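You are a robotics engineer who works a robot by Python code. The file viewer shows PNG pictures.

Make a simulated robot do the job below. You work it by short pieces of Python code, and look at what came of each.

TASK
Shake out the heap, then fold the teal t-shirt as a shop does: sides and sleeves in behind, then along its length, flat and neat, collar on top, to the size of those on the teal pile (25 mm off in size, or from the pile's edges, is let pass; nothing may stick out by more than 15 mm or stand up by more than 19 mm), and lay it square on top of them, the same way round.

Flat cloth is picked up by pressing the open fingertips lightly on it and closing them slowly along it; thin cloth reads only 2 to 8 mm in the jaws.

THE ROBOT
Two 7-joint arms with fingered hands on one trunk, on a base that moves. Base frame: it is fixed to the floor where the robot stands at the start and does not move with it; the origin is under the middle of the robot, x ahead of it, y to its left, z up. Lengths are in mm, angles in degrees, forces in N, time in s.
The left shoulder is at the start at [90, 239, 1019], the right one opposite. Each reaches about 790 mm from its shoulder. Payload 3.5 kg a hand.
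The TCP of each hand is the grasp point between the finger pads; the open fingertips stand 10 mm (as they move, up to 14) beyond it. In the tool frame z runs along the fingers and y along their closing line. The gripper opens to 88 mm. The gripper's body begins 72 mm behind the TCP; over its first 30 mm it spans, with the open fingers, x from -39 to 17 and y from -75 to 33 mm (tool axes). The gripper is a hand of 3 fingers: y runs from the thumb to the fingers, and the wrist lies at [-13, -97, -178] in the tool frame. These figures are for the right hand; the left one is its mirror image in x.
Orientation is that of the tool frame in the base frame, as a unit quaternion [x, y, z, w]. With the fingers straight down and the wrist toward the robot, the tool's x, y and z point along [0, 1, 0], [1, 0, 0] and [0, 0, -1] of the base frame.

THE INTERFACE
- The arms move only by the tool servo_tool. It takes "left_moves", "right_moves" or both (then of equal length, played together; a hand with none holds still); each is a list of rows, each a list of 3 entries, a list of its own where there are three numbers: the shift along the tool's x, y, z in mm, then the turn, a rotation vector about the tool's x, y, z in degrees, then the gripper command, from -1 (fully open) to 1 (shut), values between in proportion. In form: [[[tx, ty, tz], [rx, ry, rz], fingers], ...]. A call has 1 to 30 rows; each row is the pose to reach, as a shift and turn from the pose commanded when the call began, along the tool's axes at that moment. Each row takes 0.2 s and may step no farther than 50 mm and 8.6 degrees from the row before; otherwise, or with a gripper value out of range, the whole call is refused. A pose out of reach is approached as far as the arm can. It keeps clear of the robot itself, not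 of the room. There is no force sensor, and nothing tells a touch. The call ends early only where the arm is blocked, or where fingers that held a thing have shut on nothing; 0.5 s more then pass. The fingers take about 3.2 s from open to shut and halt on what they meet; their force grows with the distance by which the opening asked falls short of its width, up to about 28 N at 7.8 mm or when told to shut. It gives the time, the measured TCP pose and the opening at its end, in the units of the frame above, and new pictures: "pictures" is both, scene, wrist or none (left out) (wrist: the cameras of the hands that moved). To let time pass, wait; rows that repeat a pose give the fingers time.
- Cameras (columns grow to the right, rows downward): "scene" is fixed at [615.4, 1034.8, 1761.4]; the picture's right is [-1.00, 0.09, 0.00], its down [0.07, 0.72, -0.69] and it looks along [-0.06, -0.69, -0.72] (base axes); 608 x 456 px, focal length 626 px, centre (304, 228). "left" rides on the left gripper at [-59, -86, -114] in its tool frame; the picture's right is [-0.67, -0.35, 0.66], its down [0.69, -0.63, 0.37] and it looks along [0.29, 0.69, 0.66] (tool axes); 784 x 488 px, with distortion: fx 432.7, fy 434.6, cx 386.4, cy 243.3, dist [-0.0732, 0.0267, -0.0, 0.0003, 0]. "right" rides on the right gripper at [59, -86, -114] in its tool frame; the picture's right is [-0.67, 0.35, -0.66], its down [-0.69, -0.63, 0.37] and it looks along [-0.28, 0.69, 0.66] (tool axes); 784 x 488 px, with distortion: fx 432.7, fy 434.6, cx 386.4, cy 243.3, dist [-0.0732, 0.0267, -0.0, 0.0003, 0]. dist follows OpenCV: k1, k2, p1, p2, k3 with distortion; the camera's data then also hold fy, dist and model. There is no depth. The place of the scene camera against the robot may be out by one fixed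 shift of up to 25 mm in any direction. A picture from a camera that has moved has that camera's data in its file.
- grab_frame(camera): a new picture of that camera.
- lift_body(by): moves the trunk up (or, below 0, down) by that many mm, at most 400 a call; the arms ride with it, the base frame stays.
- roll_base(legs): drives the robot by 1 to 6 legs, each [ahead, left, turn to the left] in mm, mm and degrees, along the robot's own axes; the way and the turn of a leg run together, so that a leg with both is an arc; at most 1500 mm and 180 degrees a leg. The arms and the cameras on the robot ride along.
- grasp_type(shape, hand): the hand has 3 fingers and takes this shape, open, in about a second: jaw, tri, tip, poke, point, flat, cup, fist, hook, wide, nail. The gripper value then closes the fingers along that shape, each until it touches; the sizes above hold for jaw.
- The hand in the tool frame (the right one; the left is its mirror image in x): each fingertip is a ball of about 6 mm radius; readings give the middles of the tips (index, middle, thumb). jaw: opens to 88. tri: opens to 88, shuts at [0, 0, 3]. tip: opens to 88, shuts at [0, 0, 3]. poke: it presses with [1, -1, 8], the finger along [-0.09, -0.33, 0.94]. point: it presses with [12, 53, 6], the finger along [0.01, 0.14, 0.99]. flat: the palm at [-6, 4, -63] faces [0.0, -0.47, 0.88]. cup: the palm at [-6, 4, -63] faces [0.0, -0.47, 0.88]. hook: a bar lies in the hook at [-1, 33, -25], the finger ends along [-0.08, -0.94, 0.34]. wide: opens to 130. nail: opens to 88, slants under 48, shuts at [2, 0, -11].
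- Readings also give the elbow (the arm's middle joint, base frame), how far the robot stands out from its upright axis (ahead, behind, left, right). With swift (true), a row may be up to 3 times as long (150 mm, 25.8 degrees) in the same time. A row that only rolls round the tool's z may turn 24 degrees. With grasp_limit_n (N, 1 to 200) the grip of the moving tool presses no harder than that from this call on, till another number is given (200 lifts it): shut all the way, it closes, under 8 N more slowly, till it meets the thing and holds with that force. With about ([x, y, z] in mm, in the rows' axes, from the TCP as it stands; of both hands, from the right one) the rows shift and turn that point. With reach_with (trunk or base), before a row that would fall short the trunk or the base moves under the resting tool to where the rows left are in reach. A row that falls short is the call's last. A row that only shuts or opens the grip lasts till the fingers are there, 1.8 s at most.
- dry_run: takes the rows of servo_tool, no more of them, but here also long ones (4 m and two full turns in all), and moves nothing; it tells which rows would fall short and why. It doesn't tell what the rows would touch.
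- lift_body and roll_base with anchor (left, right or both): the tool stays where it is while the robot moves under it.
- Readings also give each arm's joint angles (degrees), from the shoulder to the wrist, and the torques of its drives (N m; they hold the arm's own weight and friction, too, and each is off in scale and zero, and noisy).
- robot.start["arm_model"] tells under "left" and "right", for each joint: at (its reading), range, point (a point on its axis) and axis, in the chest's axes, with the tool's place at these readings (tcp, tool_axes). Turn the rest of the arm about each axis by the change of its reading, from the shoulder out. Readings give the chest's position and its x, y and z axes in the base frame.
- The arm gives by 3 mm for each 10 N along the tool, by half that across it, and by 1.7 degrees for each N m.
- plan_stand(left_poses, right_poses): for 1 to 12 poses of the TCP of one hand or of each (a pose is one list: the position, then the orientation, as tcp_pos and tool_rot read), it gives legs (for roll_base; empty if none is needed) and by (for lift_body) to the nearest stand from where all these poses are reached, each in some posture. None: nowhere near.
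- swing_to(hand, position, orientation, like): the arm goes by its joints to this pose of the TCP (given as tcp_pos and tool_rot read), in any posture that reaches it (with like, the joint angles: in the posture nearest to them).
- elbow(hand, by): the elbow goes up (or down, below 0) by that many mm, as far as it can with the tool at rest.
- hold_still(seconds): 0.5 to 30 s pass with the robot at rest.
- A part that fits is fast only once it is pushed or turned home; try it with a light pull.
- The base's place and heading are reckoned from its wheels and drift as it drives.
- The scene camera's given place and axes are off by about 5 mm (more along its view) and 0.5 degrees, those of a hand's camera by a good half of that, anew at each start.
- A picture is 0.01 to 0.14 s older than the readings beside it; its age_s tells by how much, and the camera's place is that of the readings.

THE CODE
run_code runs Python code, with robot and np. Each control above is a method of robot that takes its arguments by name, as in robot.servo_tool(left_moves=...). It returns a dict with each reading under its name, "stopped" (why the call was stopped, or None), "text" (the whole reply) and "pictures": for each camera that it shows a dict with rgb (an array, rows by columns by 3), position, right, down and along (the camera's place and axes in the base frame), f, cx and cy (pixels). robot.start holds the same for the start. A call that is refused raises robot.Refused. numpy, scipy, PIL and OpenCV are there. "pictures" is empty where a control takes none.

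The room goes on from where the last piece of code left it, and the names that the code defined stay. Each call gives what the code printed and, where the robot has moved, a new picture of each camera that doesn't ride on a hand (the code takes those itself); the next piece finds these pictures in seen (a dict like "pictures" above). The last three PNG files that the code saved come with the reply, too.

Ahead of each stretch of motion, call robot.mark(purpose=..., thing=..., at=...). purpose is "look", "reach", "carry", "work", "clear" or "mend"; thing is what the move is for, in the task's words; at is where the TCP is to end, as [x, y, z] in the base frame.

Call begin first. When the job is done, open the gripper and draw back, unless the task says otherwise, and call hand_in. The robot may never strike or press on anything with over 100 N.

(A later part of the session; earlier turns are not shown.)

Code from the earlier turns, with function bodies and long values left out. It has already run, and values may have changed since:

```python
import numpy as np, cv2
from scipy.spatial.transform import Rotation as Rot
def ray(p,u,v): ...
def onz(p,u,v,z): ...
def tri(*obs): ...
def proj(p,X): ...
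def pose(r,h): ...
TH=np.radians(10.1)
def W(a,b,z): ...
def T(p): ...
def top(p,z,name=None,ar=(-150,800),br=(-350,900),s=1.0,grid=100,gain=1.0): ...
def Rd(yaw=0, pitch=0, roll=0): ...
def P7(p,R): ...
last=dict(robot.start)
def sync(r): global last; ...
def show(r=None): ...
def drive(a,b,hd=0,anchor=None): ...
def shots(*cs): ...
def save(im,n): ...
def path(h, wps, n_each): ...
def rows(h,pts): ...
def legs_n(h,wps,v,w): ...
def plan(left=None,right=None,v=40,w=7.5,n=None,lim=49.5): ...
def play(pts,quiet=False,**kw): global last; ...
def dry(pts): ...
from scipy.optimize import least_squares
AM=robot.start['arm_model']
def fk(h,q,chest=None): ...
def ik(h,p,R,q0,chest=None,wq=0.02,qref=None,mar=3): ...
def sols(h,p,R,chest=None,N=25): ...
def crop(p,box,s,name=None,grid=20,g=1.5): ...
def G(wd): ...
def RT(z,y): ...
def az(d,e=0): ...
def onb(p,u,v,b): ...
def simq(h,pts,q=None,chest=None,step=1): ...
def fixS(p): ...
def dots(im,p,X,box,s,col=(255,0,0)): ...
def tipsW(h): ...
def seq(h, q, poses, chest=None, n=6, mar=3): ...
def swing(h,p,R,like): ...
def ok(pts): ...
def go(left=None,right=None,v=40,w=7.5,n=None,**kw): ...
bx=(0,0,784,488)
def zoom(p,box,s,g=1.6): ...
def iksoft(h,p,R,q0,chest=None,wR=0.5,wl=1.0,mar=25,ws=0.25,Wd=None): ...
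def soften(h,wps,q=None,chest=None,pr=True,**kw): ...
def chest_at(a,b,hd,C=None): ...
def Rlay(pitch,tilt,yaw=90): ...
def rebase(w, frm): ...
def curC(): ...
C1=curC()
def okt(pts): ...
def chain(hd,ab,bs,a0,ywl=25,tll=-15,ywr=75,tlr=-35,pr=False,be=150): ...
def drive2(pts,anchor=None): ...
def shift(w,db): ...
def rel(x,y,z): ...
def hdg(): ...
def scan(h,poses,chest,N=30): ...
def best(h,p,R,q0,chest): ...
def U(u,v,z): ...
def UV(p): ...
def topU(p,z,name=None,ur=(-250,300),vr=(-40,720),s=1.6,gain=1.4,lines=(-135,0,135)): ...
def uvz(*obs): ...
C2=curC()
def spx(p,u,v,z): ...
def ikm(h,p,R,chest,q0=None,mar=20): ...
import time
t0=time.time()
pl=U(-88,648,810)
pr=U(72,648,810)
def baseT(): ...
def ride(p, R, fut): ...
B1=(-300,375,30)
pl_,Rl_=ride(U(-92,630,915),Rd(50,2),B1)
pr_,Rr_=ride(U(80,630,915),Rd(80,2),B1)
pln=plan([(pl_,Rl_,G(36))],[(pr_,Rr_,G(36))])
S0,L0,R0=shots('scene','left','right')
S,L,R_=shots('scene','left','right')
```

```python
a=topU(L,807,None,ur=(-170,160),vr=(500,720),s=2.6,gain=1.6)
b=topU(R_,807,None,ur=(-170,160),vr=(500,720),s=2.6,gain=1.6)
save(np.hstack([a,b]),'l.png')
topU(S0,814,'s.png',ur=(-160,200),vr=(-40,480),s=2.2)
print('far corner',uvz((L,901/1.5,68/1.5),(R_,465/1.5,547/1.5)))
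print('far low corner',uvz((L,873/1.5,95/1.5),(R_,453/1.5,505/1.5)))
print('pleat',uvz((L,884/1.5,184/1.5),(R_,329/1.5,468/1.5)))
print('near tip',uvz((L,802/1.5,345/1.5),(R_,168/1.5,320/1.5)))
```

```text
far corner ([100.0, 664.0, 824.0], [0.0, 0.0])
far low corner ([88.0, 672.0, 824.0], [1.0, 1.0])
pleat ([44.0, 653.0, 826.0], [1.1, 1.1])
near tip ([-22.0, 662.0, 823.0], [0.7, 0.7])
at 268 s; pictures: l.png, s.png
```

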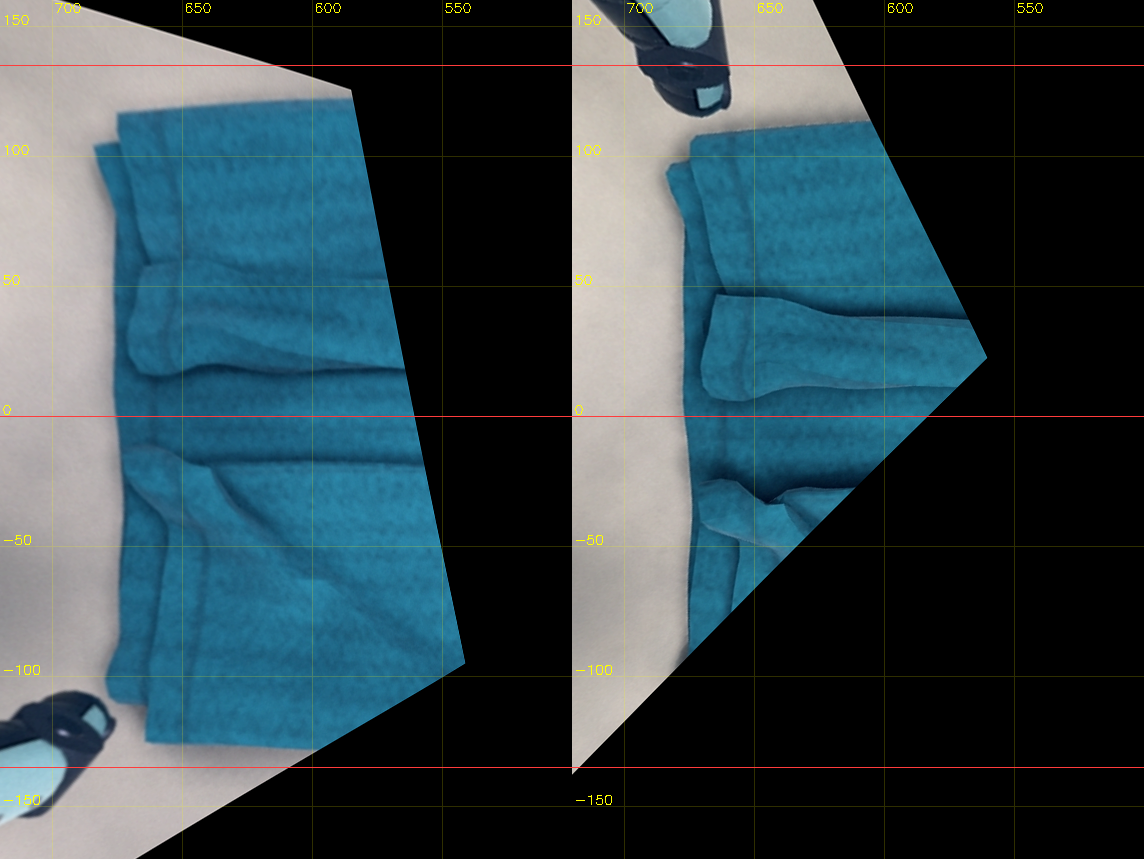

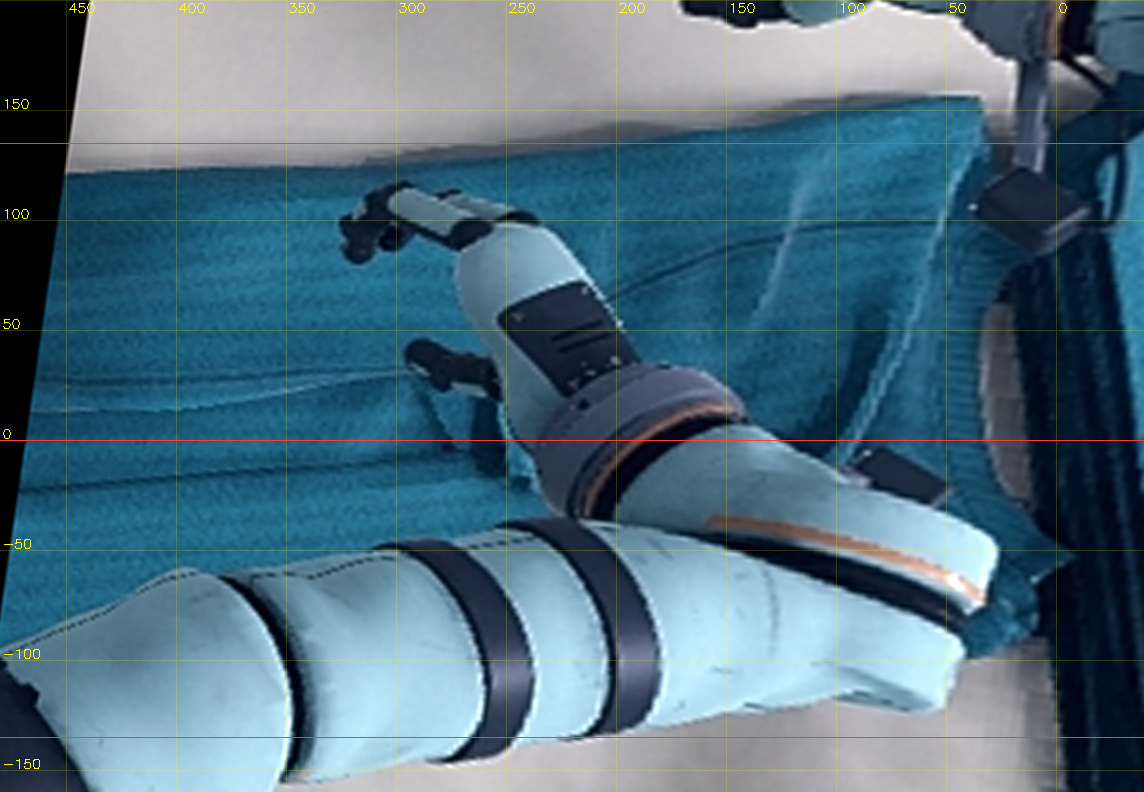

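```python
RL=Rd(53,2);RR=Rd(81,2)
wl=[(U(-94,640,835),RL,G(37)),(U(-94,640,811),RL,G(37))]
wr=[(U(78,640,835),RR,G(37)),(U(78,640,811),RR,G(37))]
go(wl,wr,n=[3,3])
go([(None,None,1)],[(None,None,1)],n=[1])
robot.mark(purpose='work',thing='teal t-shirt',at=W(*U(108,125,835)).tolist())
go([(U(-95,642,865),RL,1)],[(U(79,642,865),RR,1)],n=[4])
S,L,R_=shots('scene','left','right')
crop(R_,bx,1.5,'r.png',grid=50,g=1.4)
crop(L,bx,1.5,'l.png',grid=50,g=1.4)
```

```text
stopped None t 269.9 base [61.8, 389.7, 41.5] trunk [-76.0, 378.0] chest [121.3, 444.3, 980.3]
left T [212.8 683.9 813.2] dcmd [-0.8 -0.8  2.2] dR 0.1 w 36.9 elbowT [ -55.  817. 1038.] q [119.0, 35.0, -86.0, 96.0, 99.0, -112.0, 146.0]
right T [384.  662.4 813.5] dcmd [-0.2 -0.8  2.5] dR 0.1 w 37.2 elbowT [ 242.  304. 1009.] q [108.0, 50.0, -82.0, 63.0, 124.0, -56.0, -3.0]
stopped None t 272.6 base [61.8, 389.7, 41.5] trunk [-76.0, 378.0] chest [121.3, 444.2, 980.0]
left T [212.8 683.8 813.1] dcmd [-0.8 -0.9  2.1] dR 0.1 w 0.0 elbowT [ -54.  817. 1038.] q [119.0, 35.0, -86.0, 96.0, 99.0, -112.0, 146.0]
right T [383.9 662.3 813.8] dcmd [-0.3 -0.9  2.8] dR 0.1 w 0.0 elbowT [ 242.  304. 1008.] q [108.0, 50.0, -82.0, 63.0, 124.0, -56.0, -3.0]
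stopped None t 275.2 base [61.8, 389.7, 41.5] trunk [-76.0, 378.0] chest [122.6, 445.3, 979.8]
left T [212.5 686.2 865.4] dcmd [-0.4 -0.6  0.4] dR 0.2 w 0.0 elbowT [ -62.  815. 1071.] q [124.0, 37.0, -84.0, 95.0, 106.0, -115.0, 144.0]
right T [383.4 665.5 865.4] dcmd [-2.2  0.2  0.4] dR 0.2 w 0.0 elbowT [ 238.  306. 1032.] q [113.0, 51.0, -80.0, 62.0, 127.0, -63.0, -0.0]
at 276 s; pictures: scene, r.png, l.png
```

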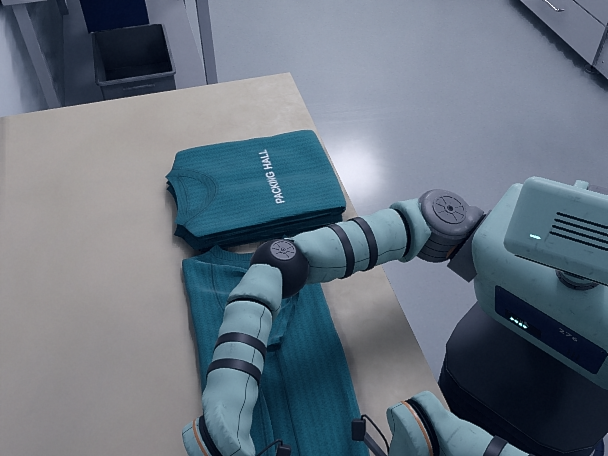

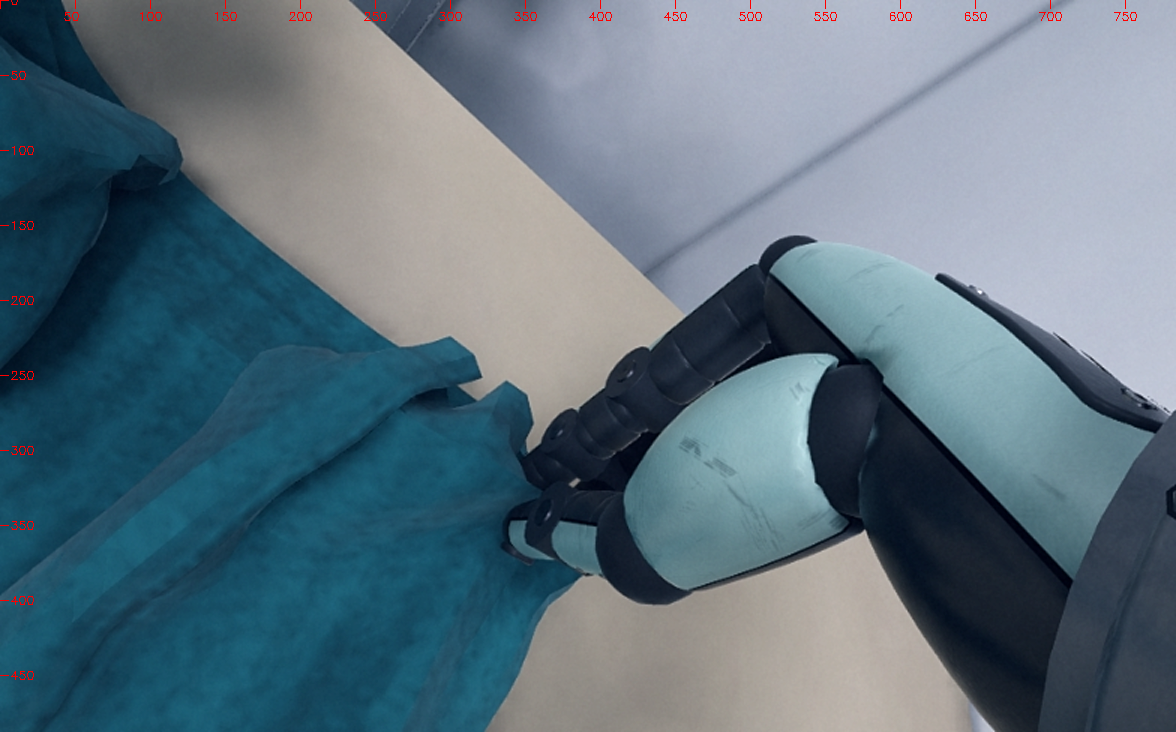

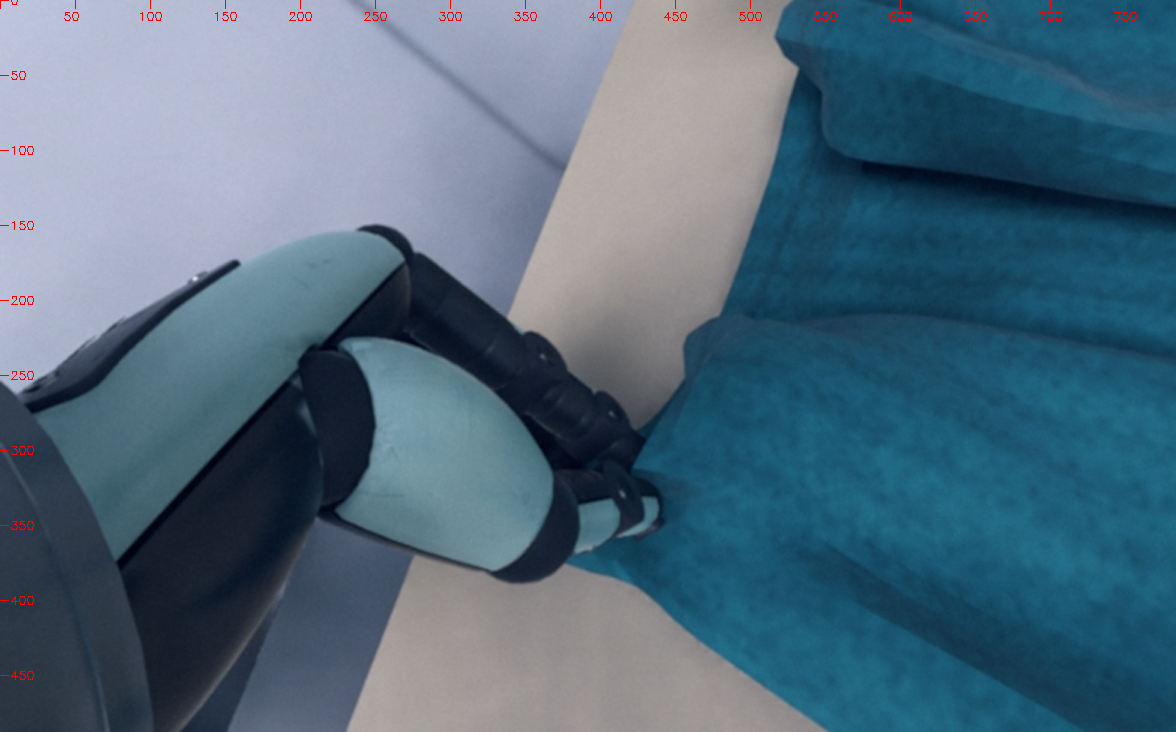

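```python
for z in (805,830,850):
    a=[UV(T(onz(L,x/1.5,y/1.5,z))) for x,y in((795,80),(765,190),(725,310))]
    b=[UV(T(onz(R_,x/1.5,y/1.5,z))) for x,y in((185,180),(290,262),(385,338))]
    print(z,np.array(a)[:,:2].tolist(),np.array(b)[:,:2].tolist())
topU(S,812,'s.png',ur=(-160,200),vr=(-40,480),s=2.2);
```

```text
805 [[74.0, 695.0], [24.0, 687.0], [-25.0, 682.0]] [[-42.0, 683.0], [-6.0, 686.0], [31.0, 688.0]]
830 [[51.0, 672.0], [8.0, 665.0], [-34.0, 661.0]] [[-33.0, 664.0], [-2.0, 667.0], [29.0, 669.0]]
850 [[32.0, 653.0], [-5.0, 647.0], [-41.0, 644.0]] [[-26.0, 649.0], [0.0, 651.0], [27.0, 653.0]]
at 276 s; pictures: s.png
```

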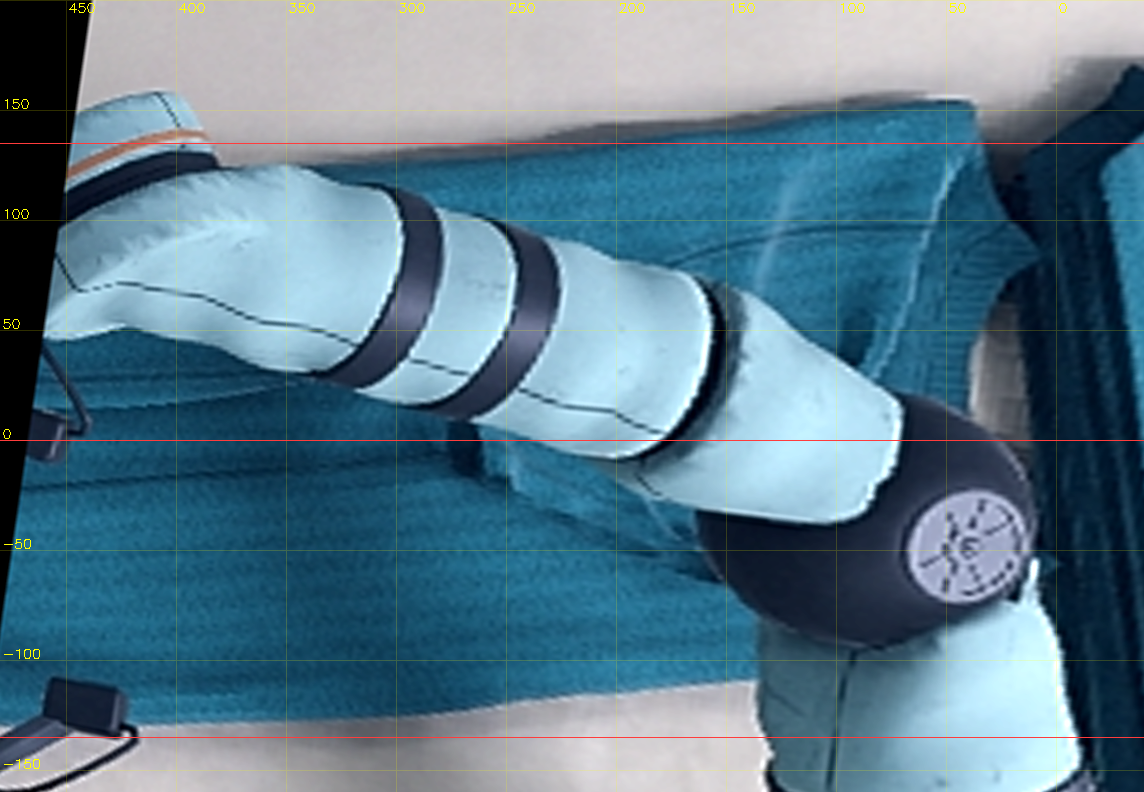

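```python
go([(U(-96,638,1000),Rd(53,6),1)],[(U(80,638,1000),Rd(81,6),1)],n=[7])
S,L,R_=shots('scene','left','right')
topU(S,812,'s.png',ur=(-160,200),vr=(-40,480),s=2.2)
crop(R_,bx,1.5,'r.png',grid=50,g=1.4)
crop(L,bx,1.5,'l.png',grid=50,g=1.4)
```

```text
stopped None t 277.5 base [61.8, 389.7, 41.5] trunk [-76.0, 378.0] chest [122.0, 444.8, 980.6]
left T [ 211.2  682.  1000.4] dcmd [-0.2 -0.9  0.4] dR 0.2 w 0.0 elbowT [ -83.  791. 1143.] q [138.0, 38.0, -81.0, 88.0, 119.0, -124.0, 140.0]
right T [ 383.8  660.4 1000.7] dcmd [-2.1 -0.9  0.7] dR 0.1 w 0.0 elbowT [ 222.  312. 1088.] q [124.0, 51.0, -77.0, 53.0, 137.0, -76.0, 2.0]
at 278 s; pictures: scene, s.png, r.png, l.png
```

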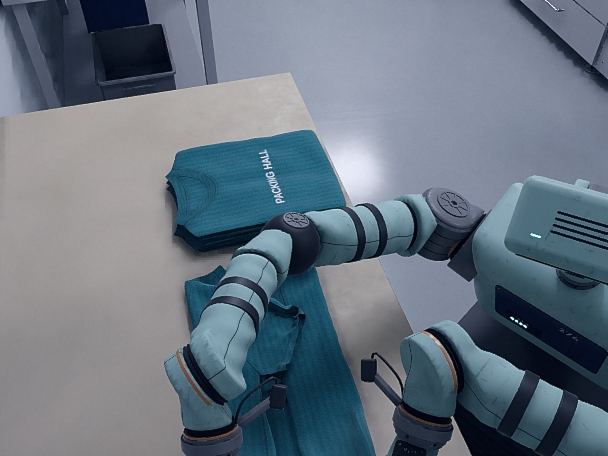

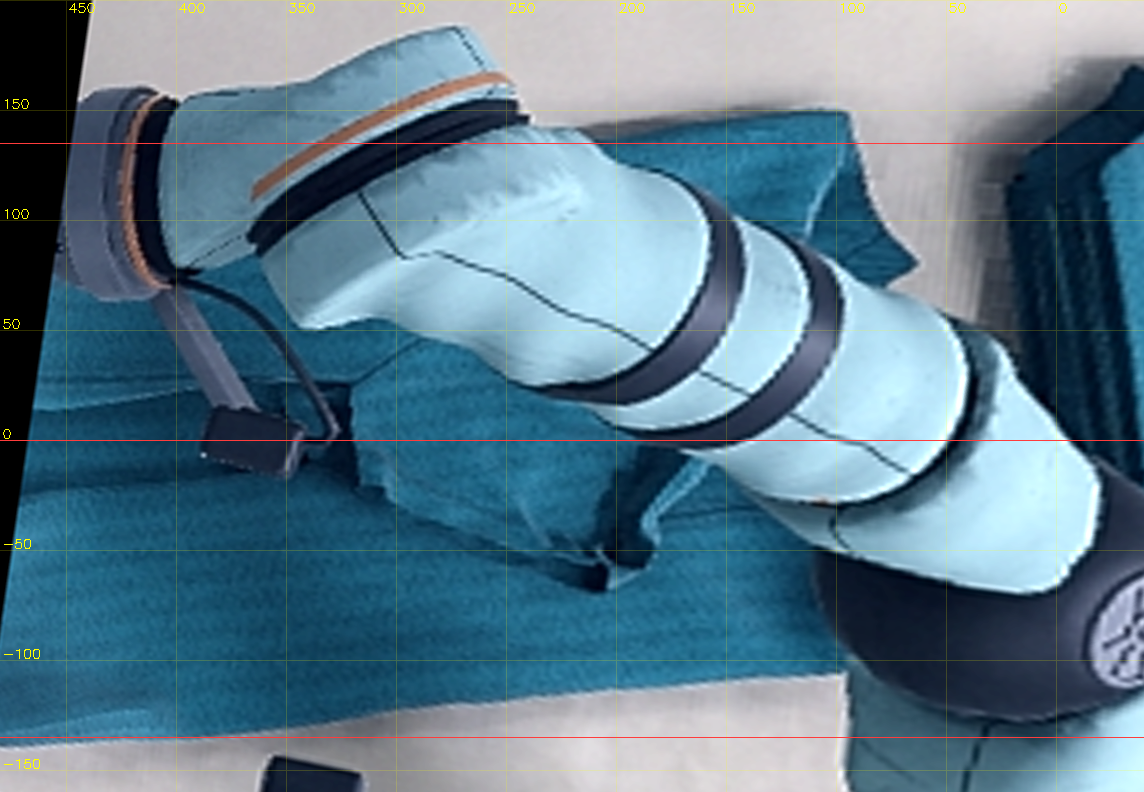

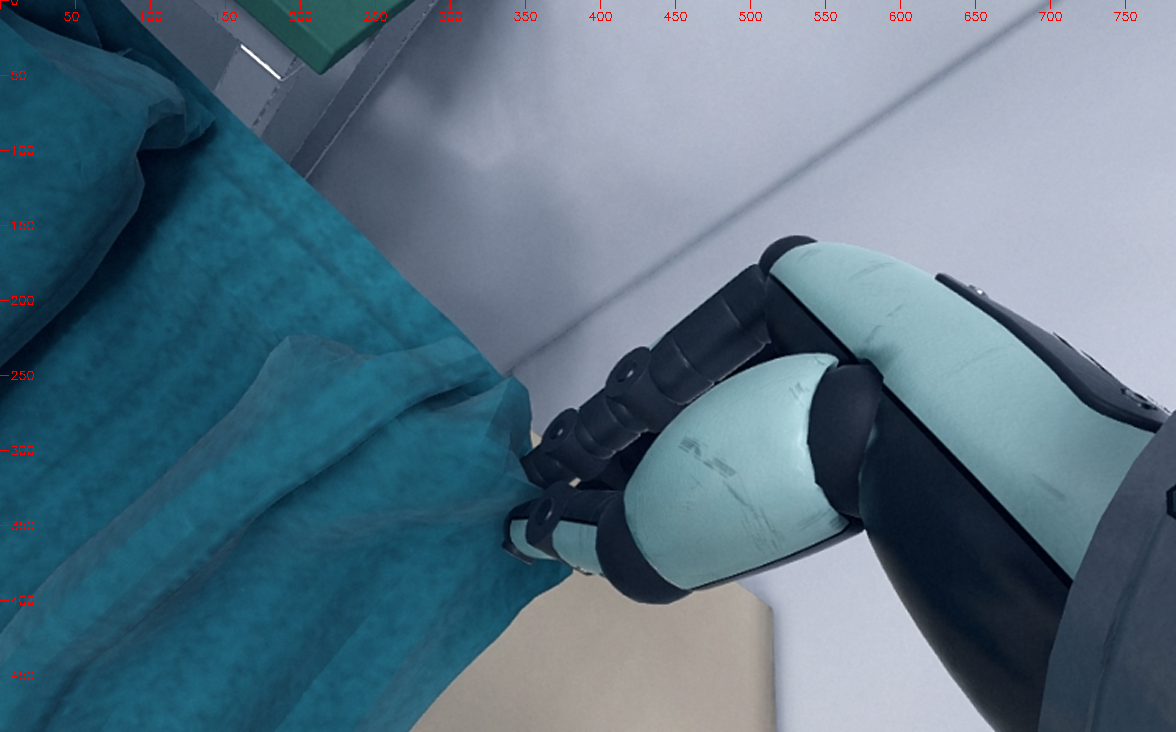

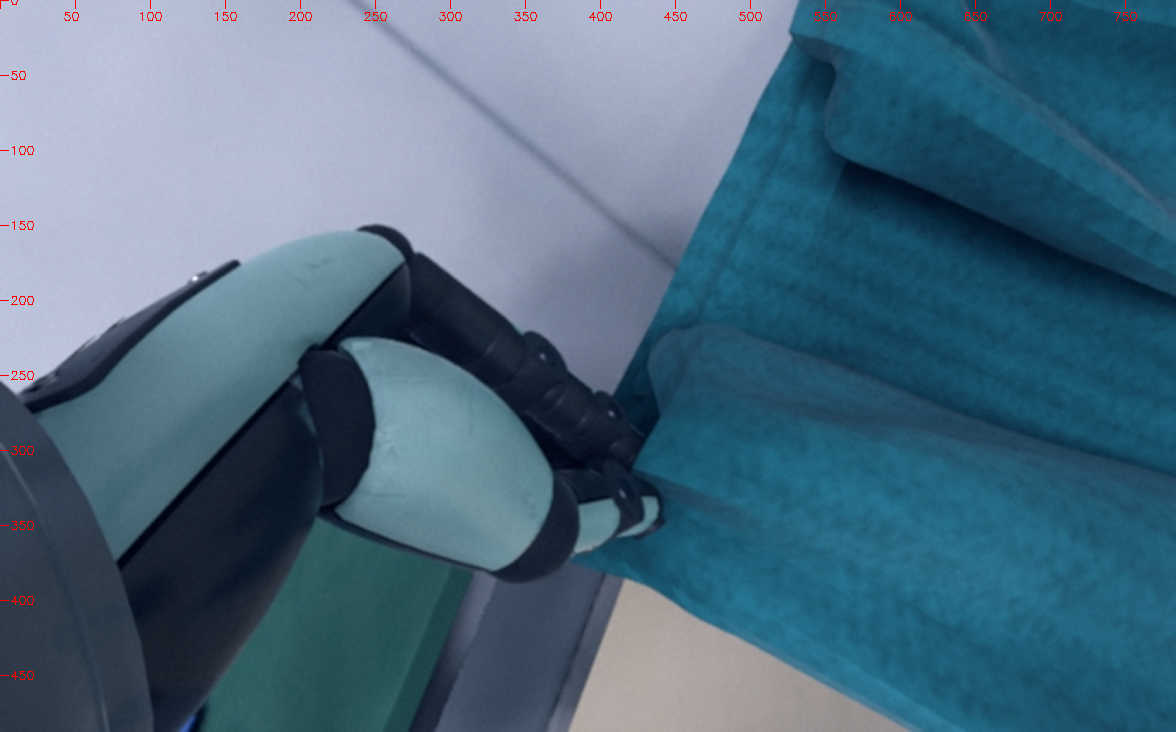

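```python
def lean(R,deg): 
    # tip the fingers toward +b by deg (about the table's a axis)
    ax=Rot.from_euler('z',TH).apply([1,0,0]);return Rot.from_rotvec(ax*np.radians(deg))*R
print((Rot.from_euler('z',-TH)*lean(Rd(58,0),20)).apply([0,0,1]).round(2))
for B in [(-301,-95,36),(-301,-110,36)]:
  ch=chest_at(*B,curC())
  for ln in (10,20,28):
    ql,el,ml,_=ikm('left',(174,160,835),lean(Rd(58,2),ln),ch,last['left_joint angles']);qr,er,mr,_=ikm('right',(350,155,835),lean(Rd(86,2),ln),ch,last['right_joint angles'])
    print(B,ln,ql.round(),round(el),round(ml),qr.round(),round(er),round(mr))
  for yl in (45,55,65):
    ql,el,ml,_=ikm('left',(165,150,810),Rd(yl,2),ch,last['left_joint angles']);qr,er,mr,_=ikm('right',(358,140,810),Rd(100,2),ch,last['right_joint angles'])
    print(B,'sh',yl,ql.round(),round(el),round(ml),qr.round(),round(er),round(mr))
print(baseT())
```

```text
[ 0.    0.34 -0.94]
(-301, -95, 36) 10 [ 148.   15. -111.   92.  116.  -97.  153.] 0 19 [100.  73. -76.  88. 123. -44.  -9.] 0 41
(-301, -95, 36) 20 [ 151.    7. -116.   89.  119. -101.  155.] 0 17 [ 91.  75. -69.  92. 126. -33. -19.] 0 38
(-301, -95, 36) 28 [ 153.    2. -119.   87.  121. -106.  157.] 0 15 [ 80.  75. -59.  93. 129. -28. -29.] 0 35
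(-301, -95, 36) sh 45 [ 125.   26.  -89.  102.   99. -108.  149.] 0 23 [ 99.  66. -74.  76. 136. -65. -23.] 0 28
(-301, -95, 36) sh 55 [ 140.   21. -105.   97.  109.  -94.  154.] 0 18 [ 99.  66. -74.  76. 136. -65. -23.] 0 28
(-301, -95, 36) sh 65 [ 151.   14. -117.   92.  121.  -83.  154.] 0 18 [ 99.  66. -74.  76. 136. -65. -23.] 0 28
(-301, -110, 36) 10 [ 145.   17. -110.   93.  114.  -99.  153.] 0 19 [101.  70. -76.  86. 123. -44.  -8.] 0 41
(-301, -110, 36) 20 [ 151.    9. -117.   91.  117. -100.  155.] 0 17 [ 92.  73. -70.  90. 124. -33. -18.] 0 40
(-301, -110, 36) 28 [ 152.    4. -120.   89.  119. -105.  157.] 0 15 [ 82.  73. -60.  91. 127. -28. -27.] 0 37
(-301, -110, 36) sh 45 [ 123.   28.  -88.  103.   98. -108.  147.] 0 25 [102.  64. -78.  73. 138. -63. -24.] 0 26
(-301, -110, 36) sh 55 [ 136.   24. -102.   98.  107.  -97.  153.] 0 19 [102.  64. -78.  73. 138. -63. -24.] 0 26
(-301, -110, 36) sh 65 [ 150.   16. -117.   93.  119.  -83.  154.] 0 18 [102.  64. -78.  73. 138. -63. -24.] 0 26
(np.float64(-295.81729031953245), np.float64(372.82322556355314), np.float64(31.4))
at 278 s; pictures: none, as the robot has not moved
```

```python
drive2([(-298,-50,37)])
S,L,R_=shots('scene','left','right')
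top(S,812,'s.png',ar=(60,460),br=(30,520),s=2.2,grid=50,gain=1.4)
crop(R_,bx,1.5,'r.png',grid=50,g=1.4)
crop(L,bx,1.5,'l.png',grid=50,g=1.4)
```

```text
stopped None t 281.1 base [134.9, -25.1, 47.0] trunk [-77.0, 378.0] chest [193.5, 37.1, 980.6]
left T [ 184.8  305.4 1000.6] dcmd [0. 0. 0.] dR 0.0 w 0.0 elbowT [-117.  388. 1144.] q [138.0, 38.0, -81.0, 88.0, 120.0, -124.0, 140.0]
right T [ 359.2  298.6 1000.5] dcmd [0. 0. 0.] dR 0.0 w 0.0 elbowT [ 228.  -63. 1088.] q [124.0, 51.0, -77.0, 53.0, 137.0, -76.0, 2.0]
base T [-296.6  -48.4    0. ]
at 281 s; pictures: scene, s.png, r.png, l.png
```

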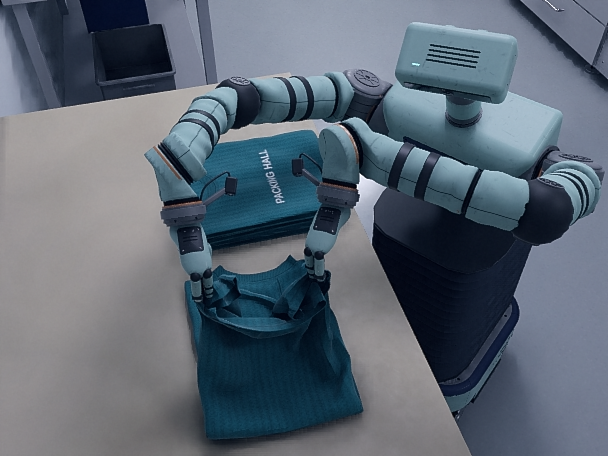

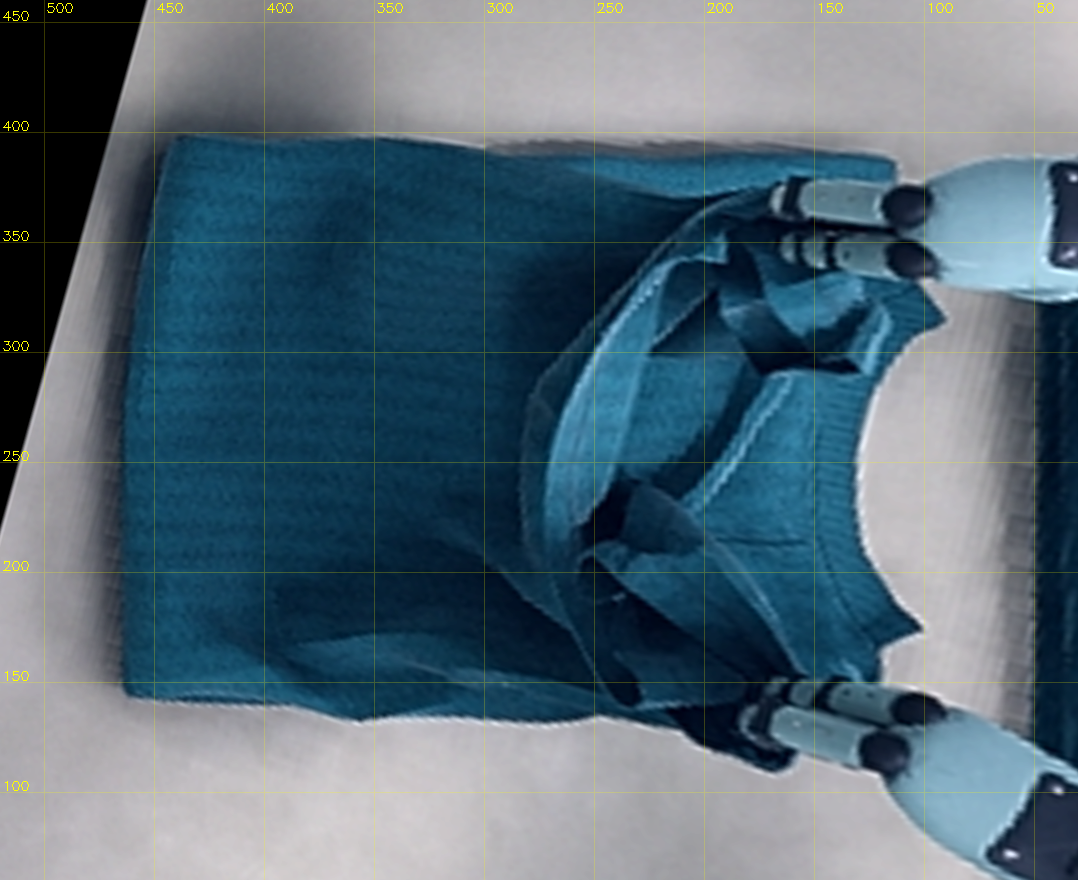

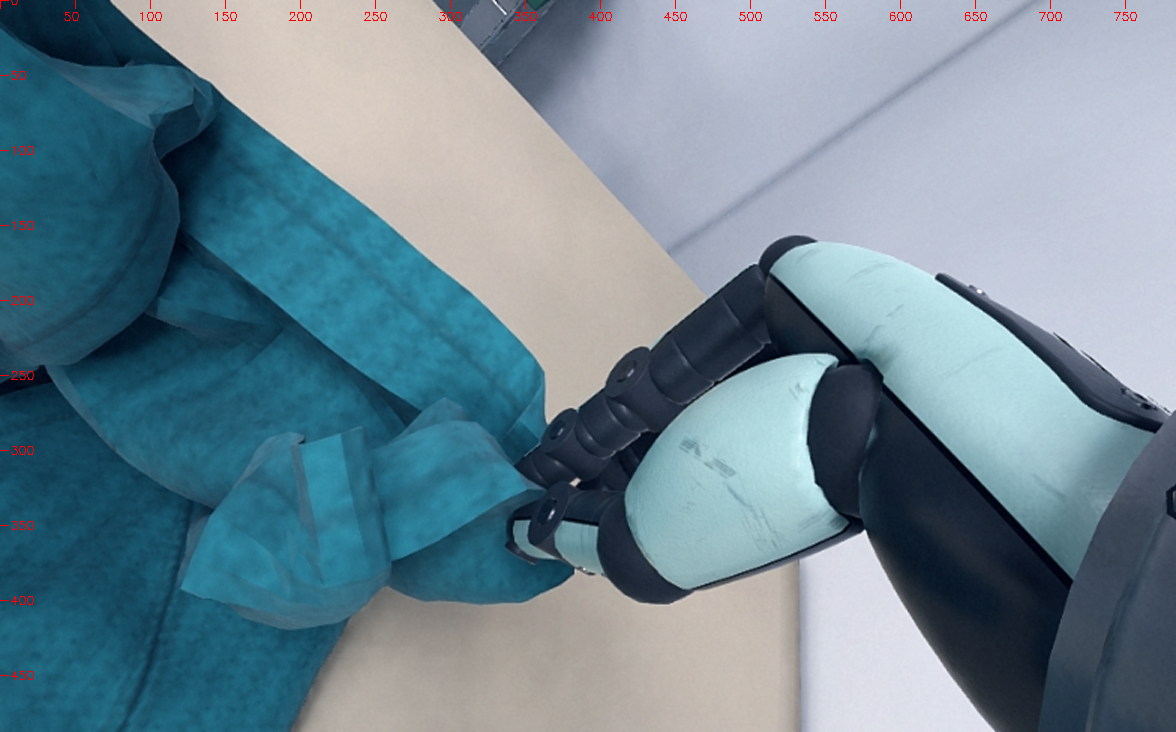

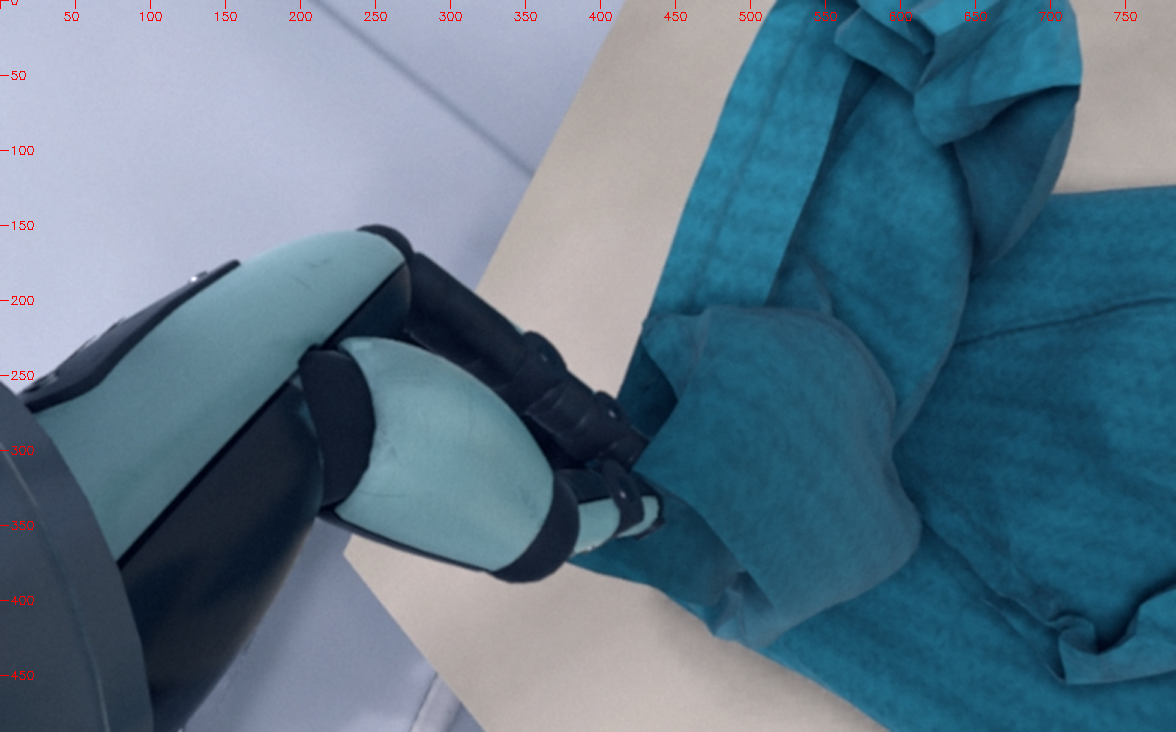

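```python
crop(S,(170,235,380,450),5,'s.png',grid=10,g=1.9)
for z in (930,960,990):
    a=[T(onz(L,x/1.5,y/1.5,z))[:2].round() for x,y in((770,5),(695,180),(645,325))]
    b=[T(onz(R_,x/1.5,y/1.5,z))[:2].round() for x,y in((125,5),(215,90),(400,230),(545,375))]
    c=[T(onz(S,x,y,z))[:2].round() for x,y in((205,318),(235,330),(265,336),(295,333),(320,322))]
    print(z,np.array(a).tolist(),'|',np.array(b).tolist(),'|',np.array(c).tolist())
```

```text
930 [[439.0, 416.0], [332.0, 412.0], [256.0, 401.0]] | [[182.0, 401.0], [219.0, 399.0], [297.0, 411.0], [381.0, 405.0]] | [[364.0, 298.0], [322.0, 334.0], [279.0, 358.0], [232.0, 365.0], [188.0, 355.0]]
960 [[396.0, 378.0], [307.0, 374.0], [244.0, 366.0]] | [[201.0, 367.0], [232.0, 366.0], [296.0, 376.0], [366.0, 371.0]] | [[364.0, 321.0], [323.0, 355.0], [282.0, 378.0], [237.0, 385.0], [194.0, 376.0]]
990 [[352.0, 339.0], [281.0, 337.0], [231.0, 330.0]] | [[220.0, 334.0], [245.0, 333.0], [296.0, 340.0], [351.0, 336.0]] | [[364.0, 343.0], [325.0, 376.0], [285.0, 398.0], [242.0, 405.0], [201.0, 396.0]]
at 281 s; pictures: s.png
```

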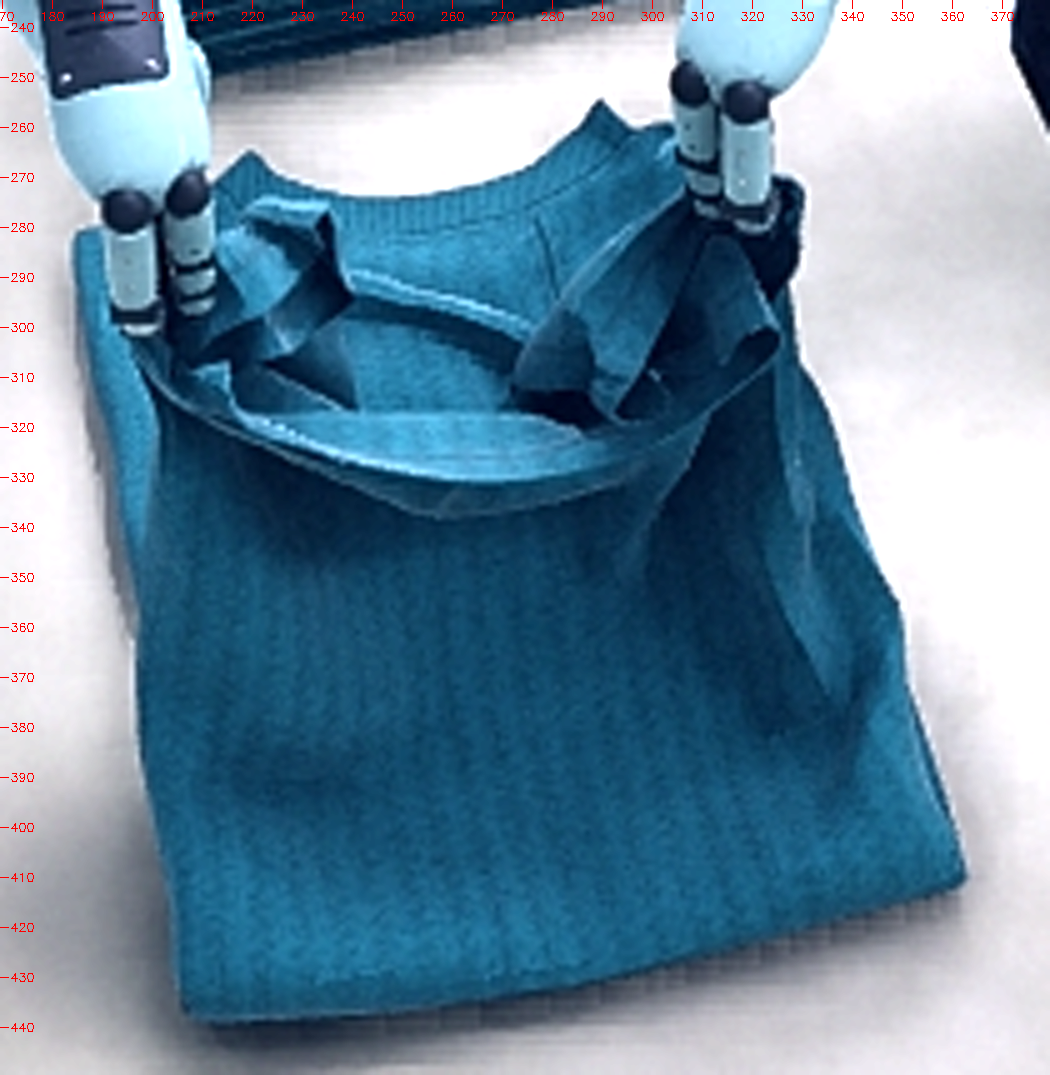

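```python
RL=lean(Rd(57,2),10);RR=lean(Rd(86,2),10)
wl=[((180,262,970),RL,1),((177,210,915),lean(Rd(56,2),16),1)]
wr=[((365,257,968),RR,1),((369,207,912),lean(Rd(86,2),16),1)]
print(okt(plan(wl,wr)))
go(wl,wr,n=[3,4])
S,L,R_=shots('scene','left','right')
crop(S,(170,235,380,450),5,'s.png',grid=10,g=1.9)
crop(R_,bx,1.5,'r.png',grid=50,g=1.4)
crop(L,bx,1.5,'l.png',grid=50,g=1.4)
```

```text
OK
stopped None t 283.7 base [134.9, -25.1, 47.0] trunk [-77.0, 378.0] chest [193.8, 35.8, 981.3]
left T [177.1 209.1 915.4] dcmd [ 0.3 -0.9  0.4] dR 0.1 w 0.0 elbowT [ -68.  302. 1139.] q [143.0, 20.0, -93.0, 91.0, 122.0, -127.0, 158.0]
right T [369.2 205.8 911.8] dcmd [ 0.4 -1.1 -0.2] dR 0.3 w 0.0 elbowT [ 251. -204. 1029.] q [102.0, 76.0, -69.0, 87.0, 130.0, -49.0, -9.0]
at 285 s; pictures: scene, s.png, r.png, l.png
```

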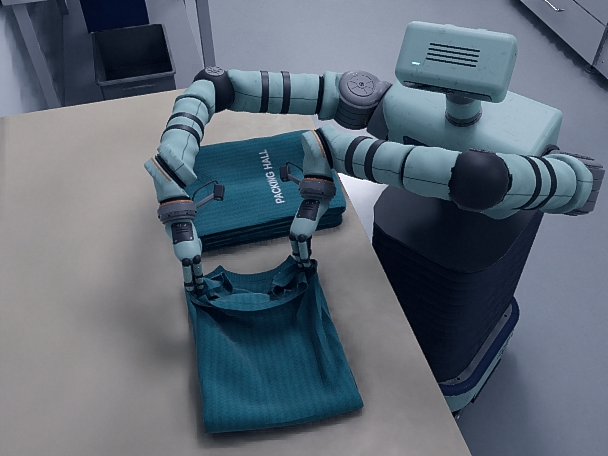

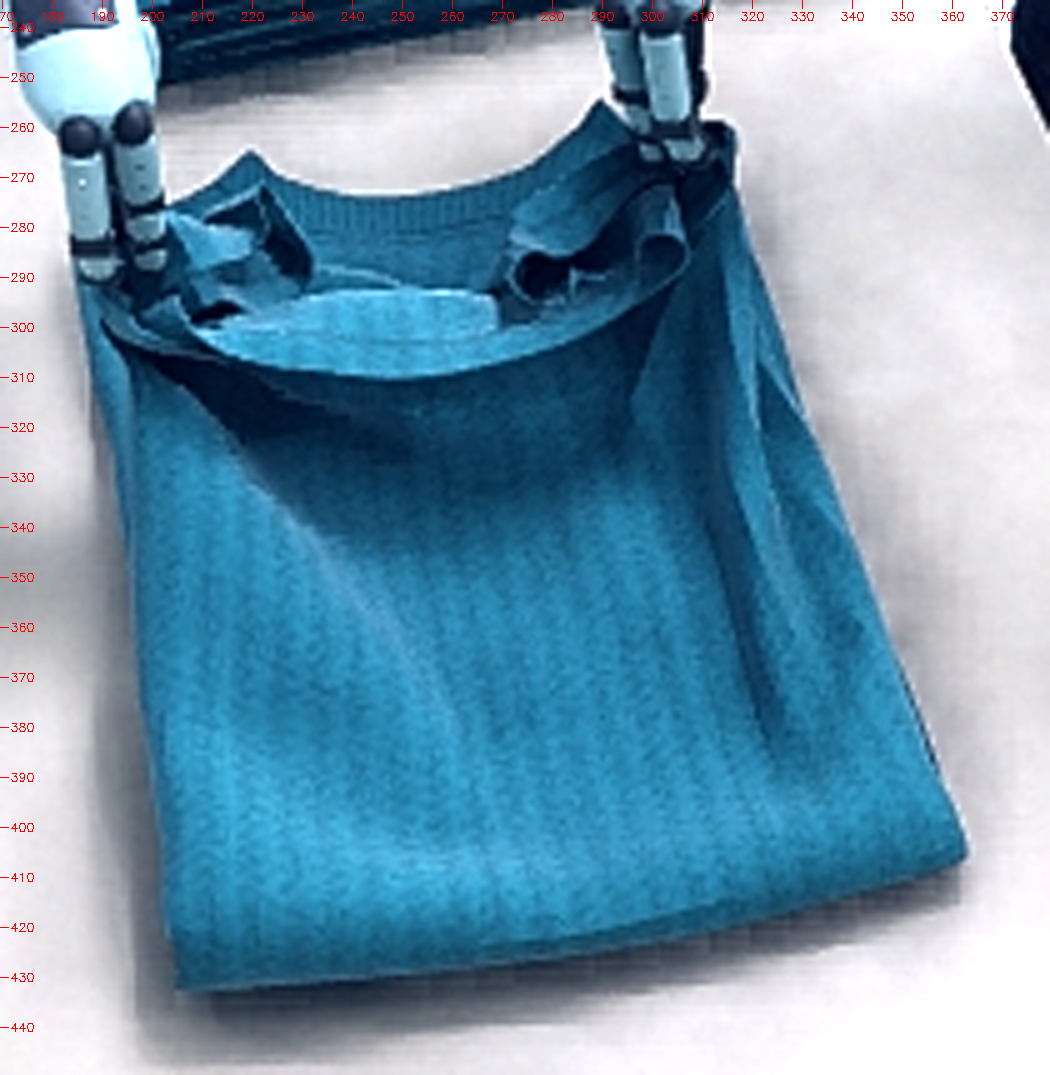

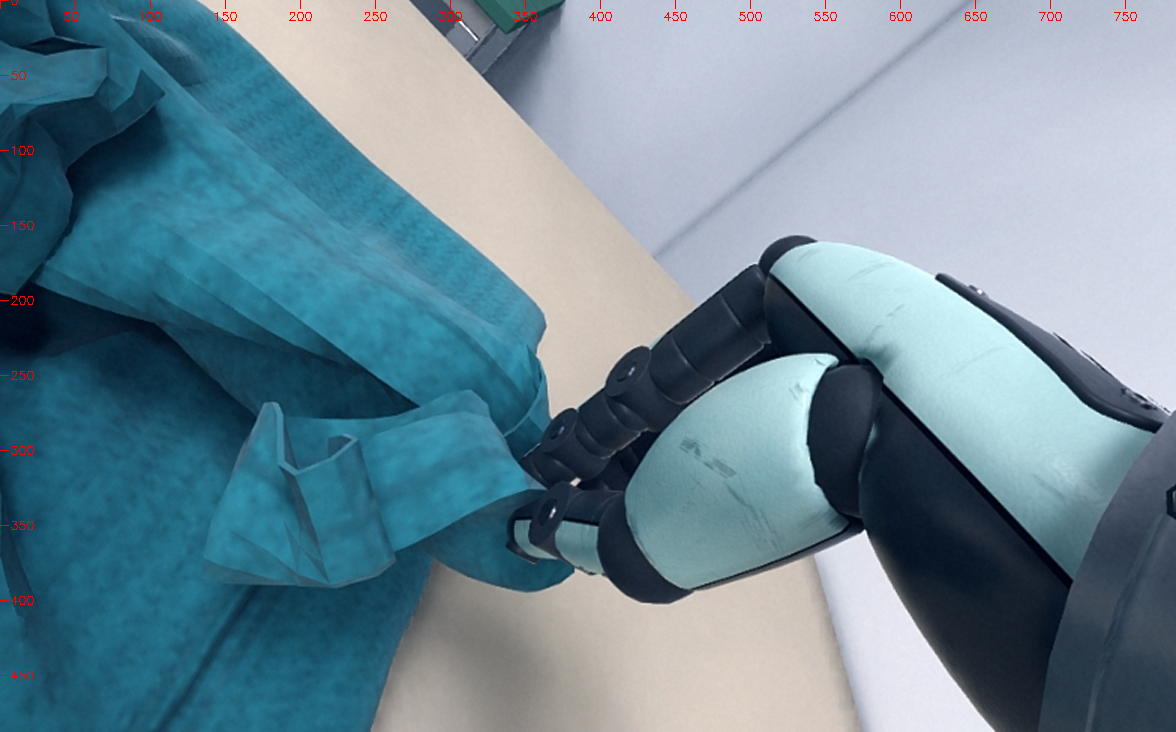

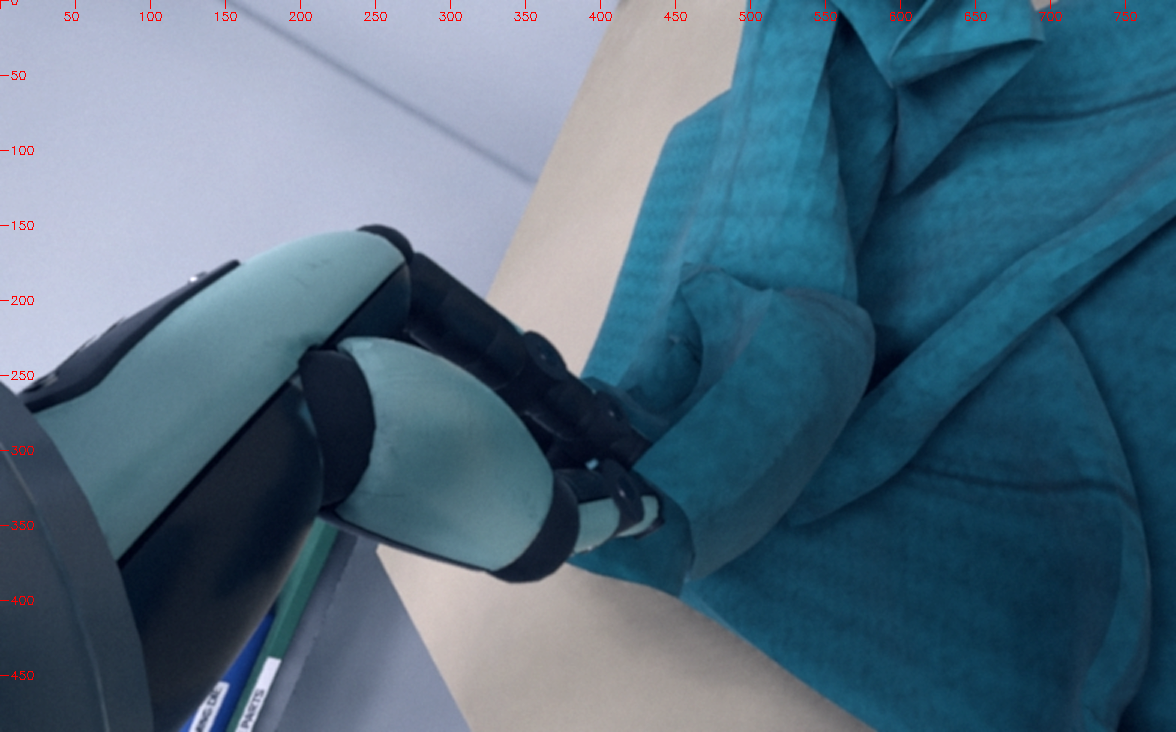

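```python
top(S,815,'s.png',ar=(80,440),br=(60,500),s=2.5,grid=50,gain=1.5);
print(T(onz(S,205,432,818)).round(),T(onz(S,290,420,818)).round(),T(onz(S,363,405,815)).round(), T(onz(S,220,265,804)).round(),T(onz(S,290,254.5,804)).round())
print(tri((S,205,432),(R_,546/1.5,325/1.5))[1],T(tri((S,205,432),(R_,546/1.5,325/1.5))[0]).round(), T(tri((S,205,432),(L,675/1.5,125/1.5))[0]).round())
```

```text
[399. 434. 818.] [264. 450. 818.] [141. 455. 815.] [313.  85. 804.] [172.  95. 804.]
[4.5, 4.5] [403. 438. 829.] [405. 437. 834.]
at 285 s; pictures: s.png
```

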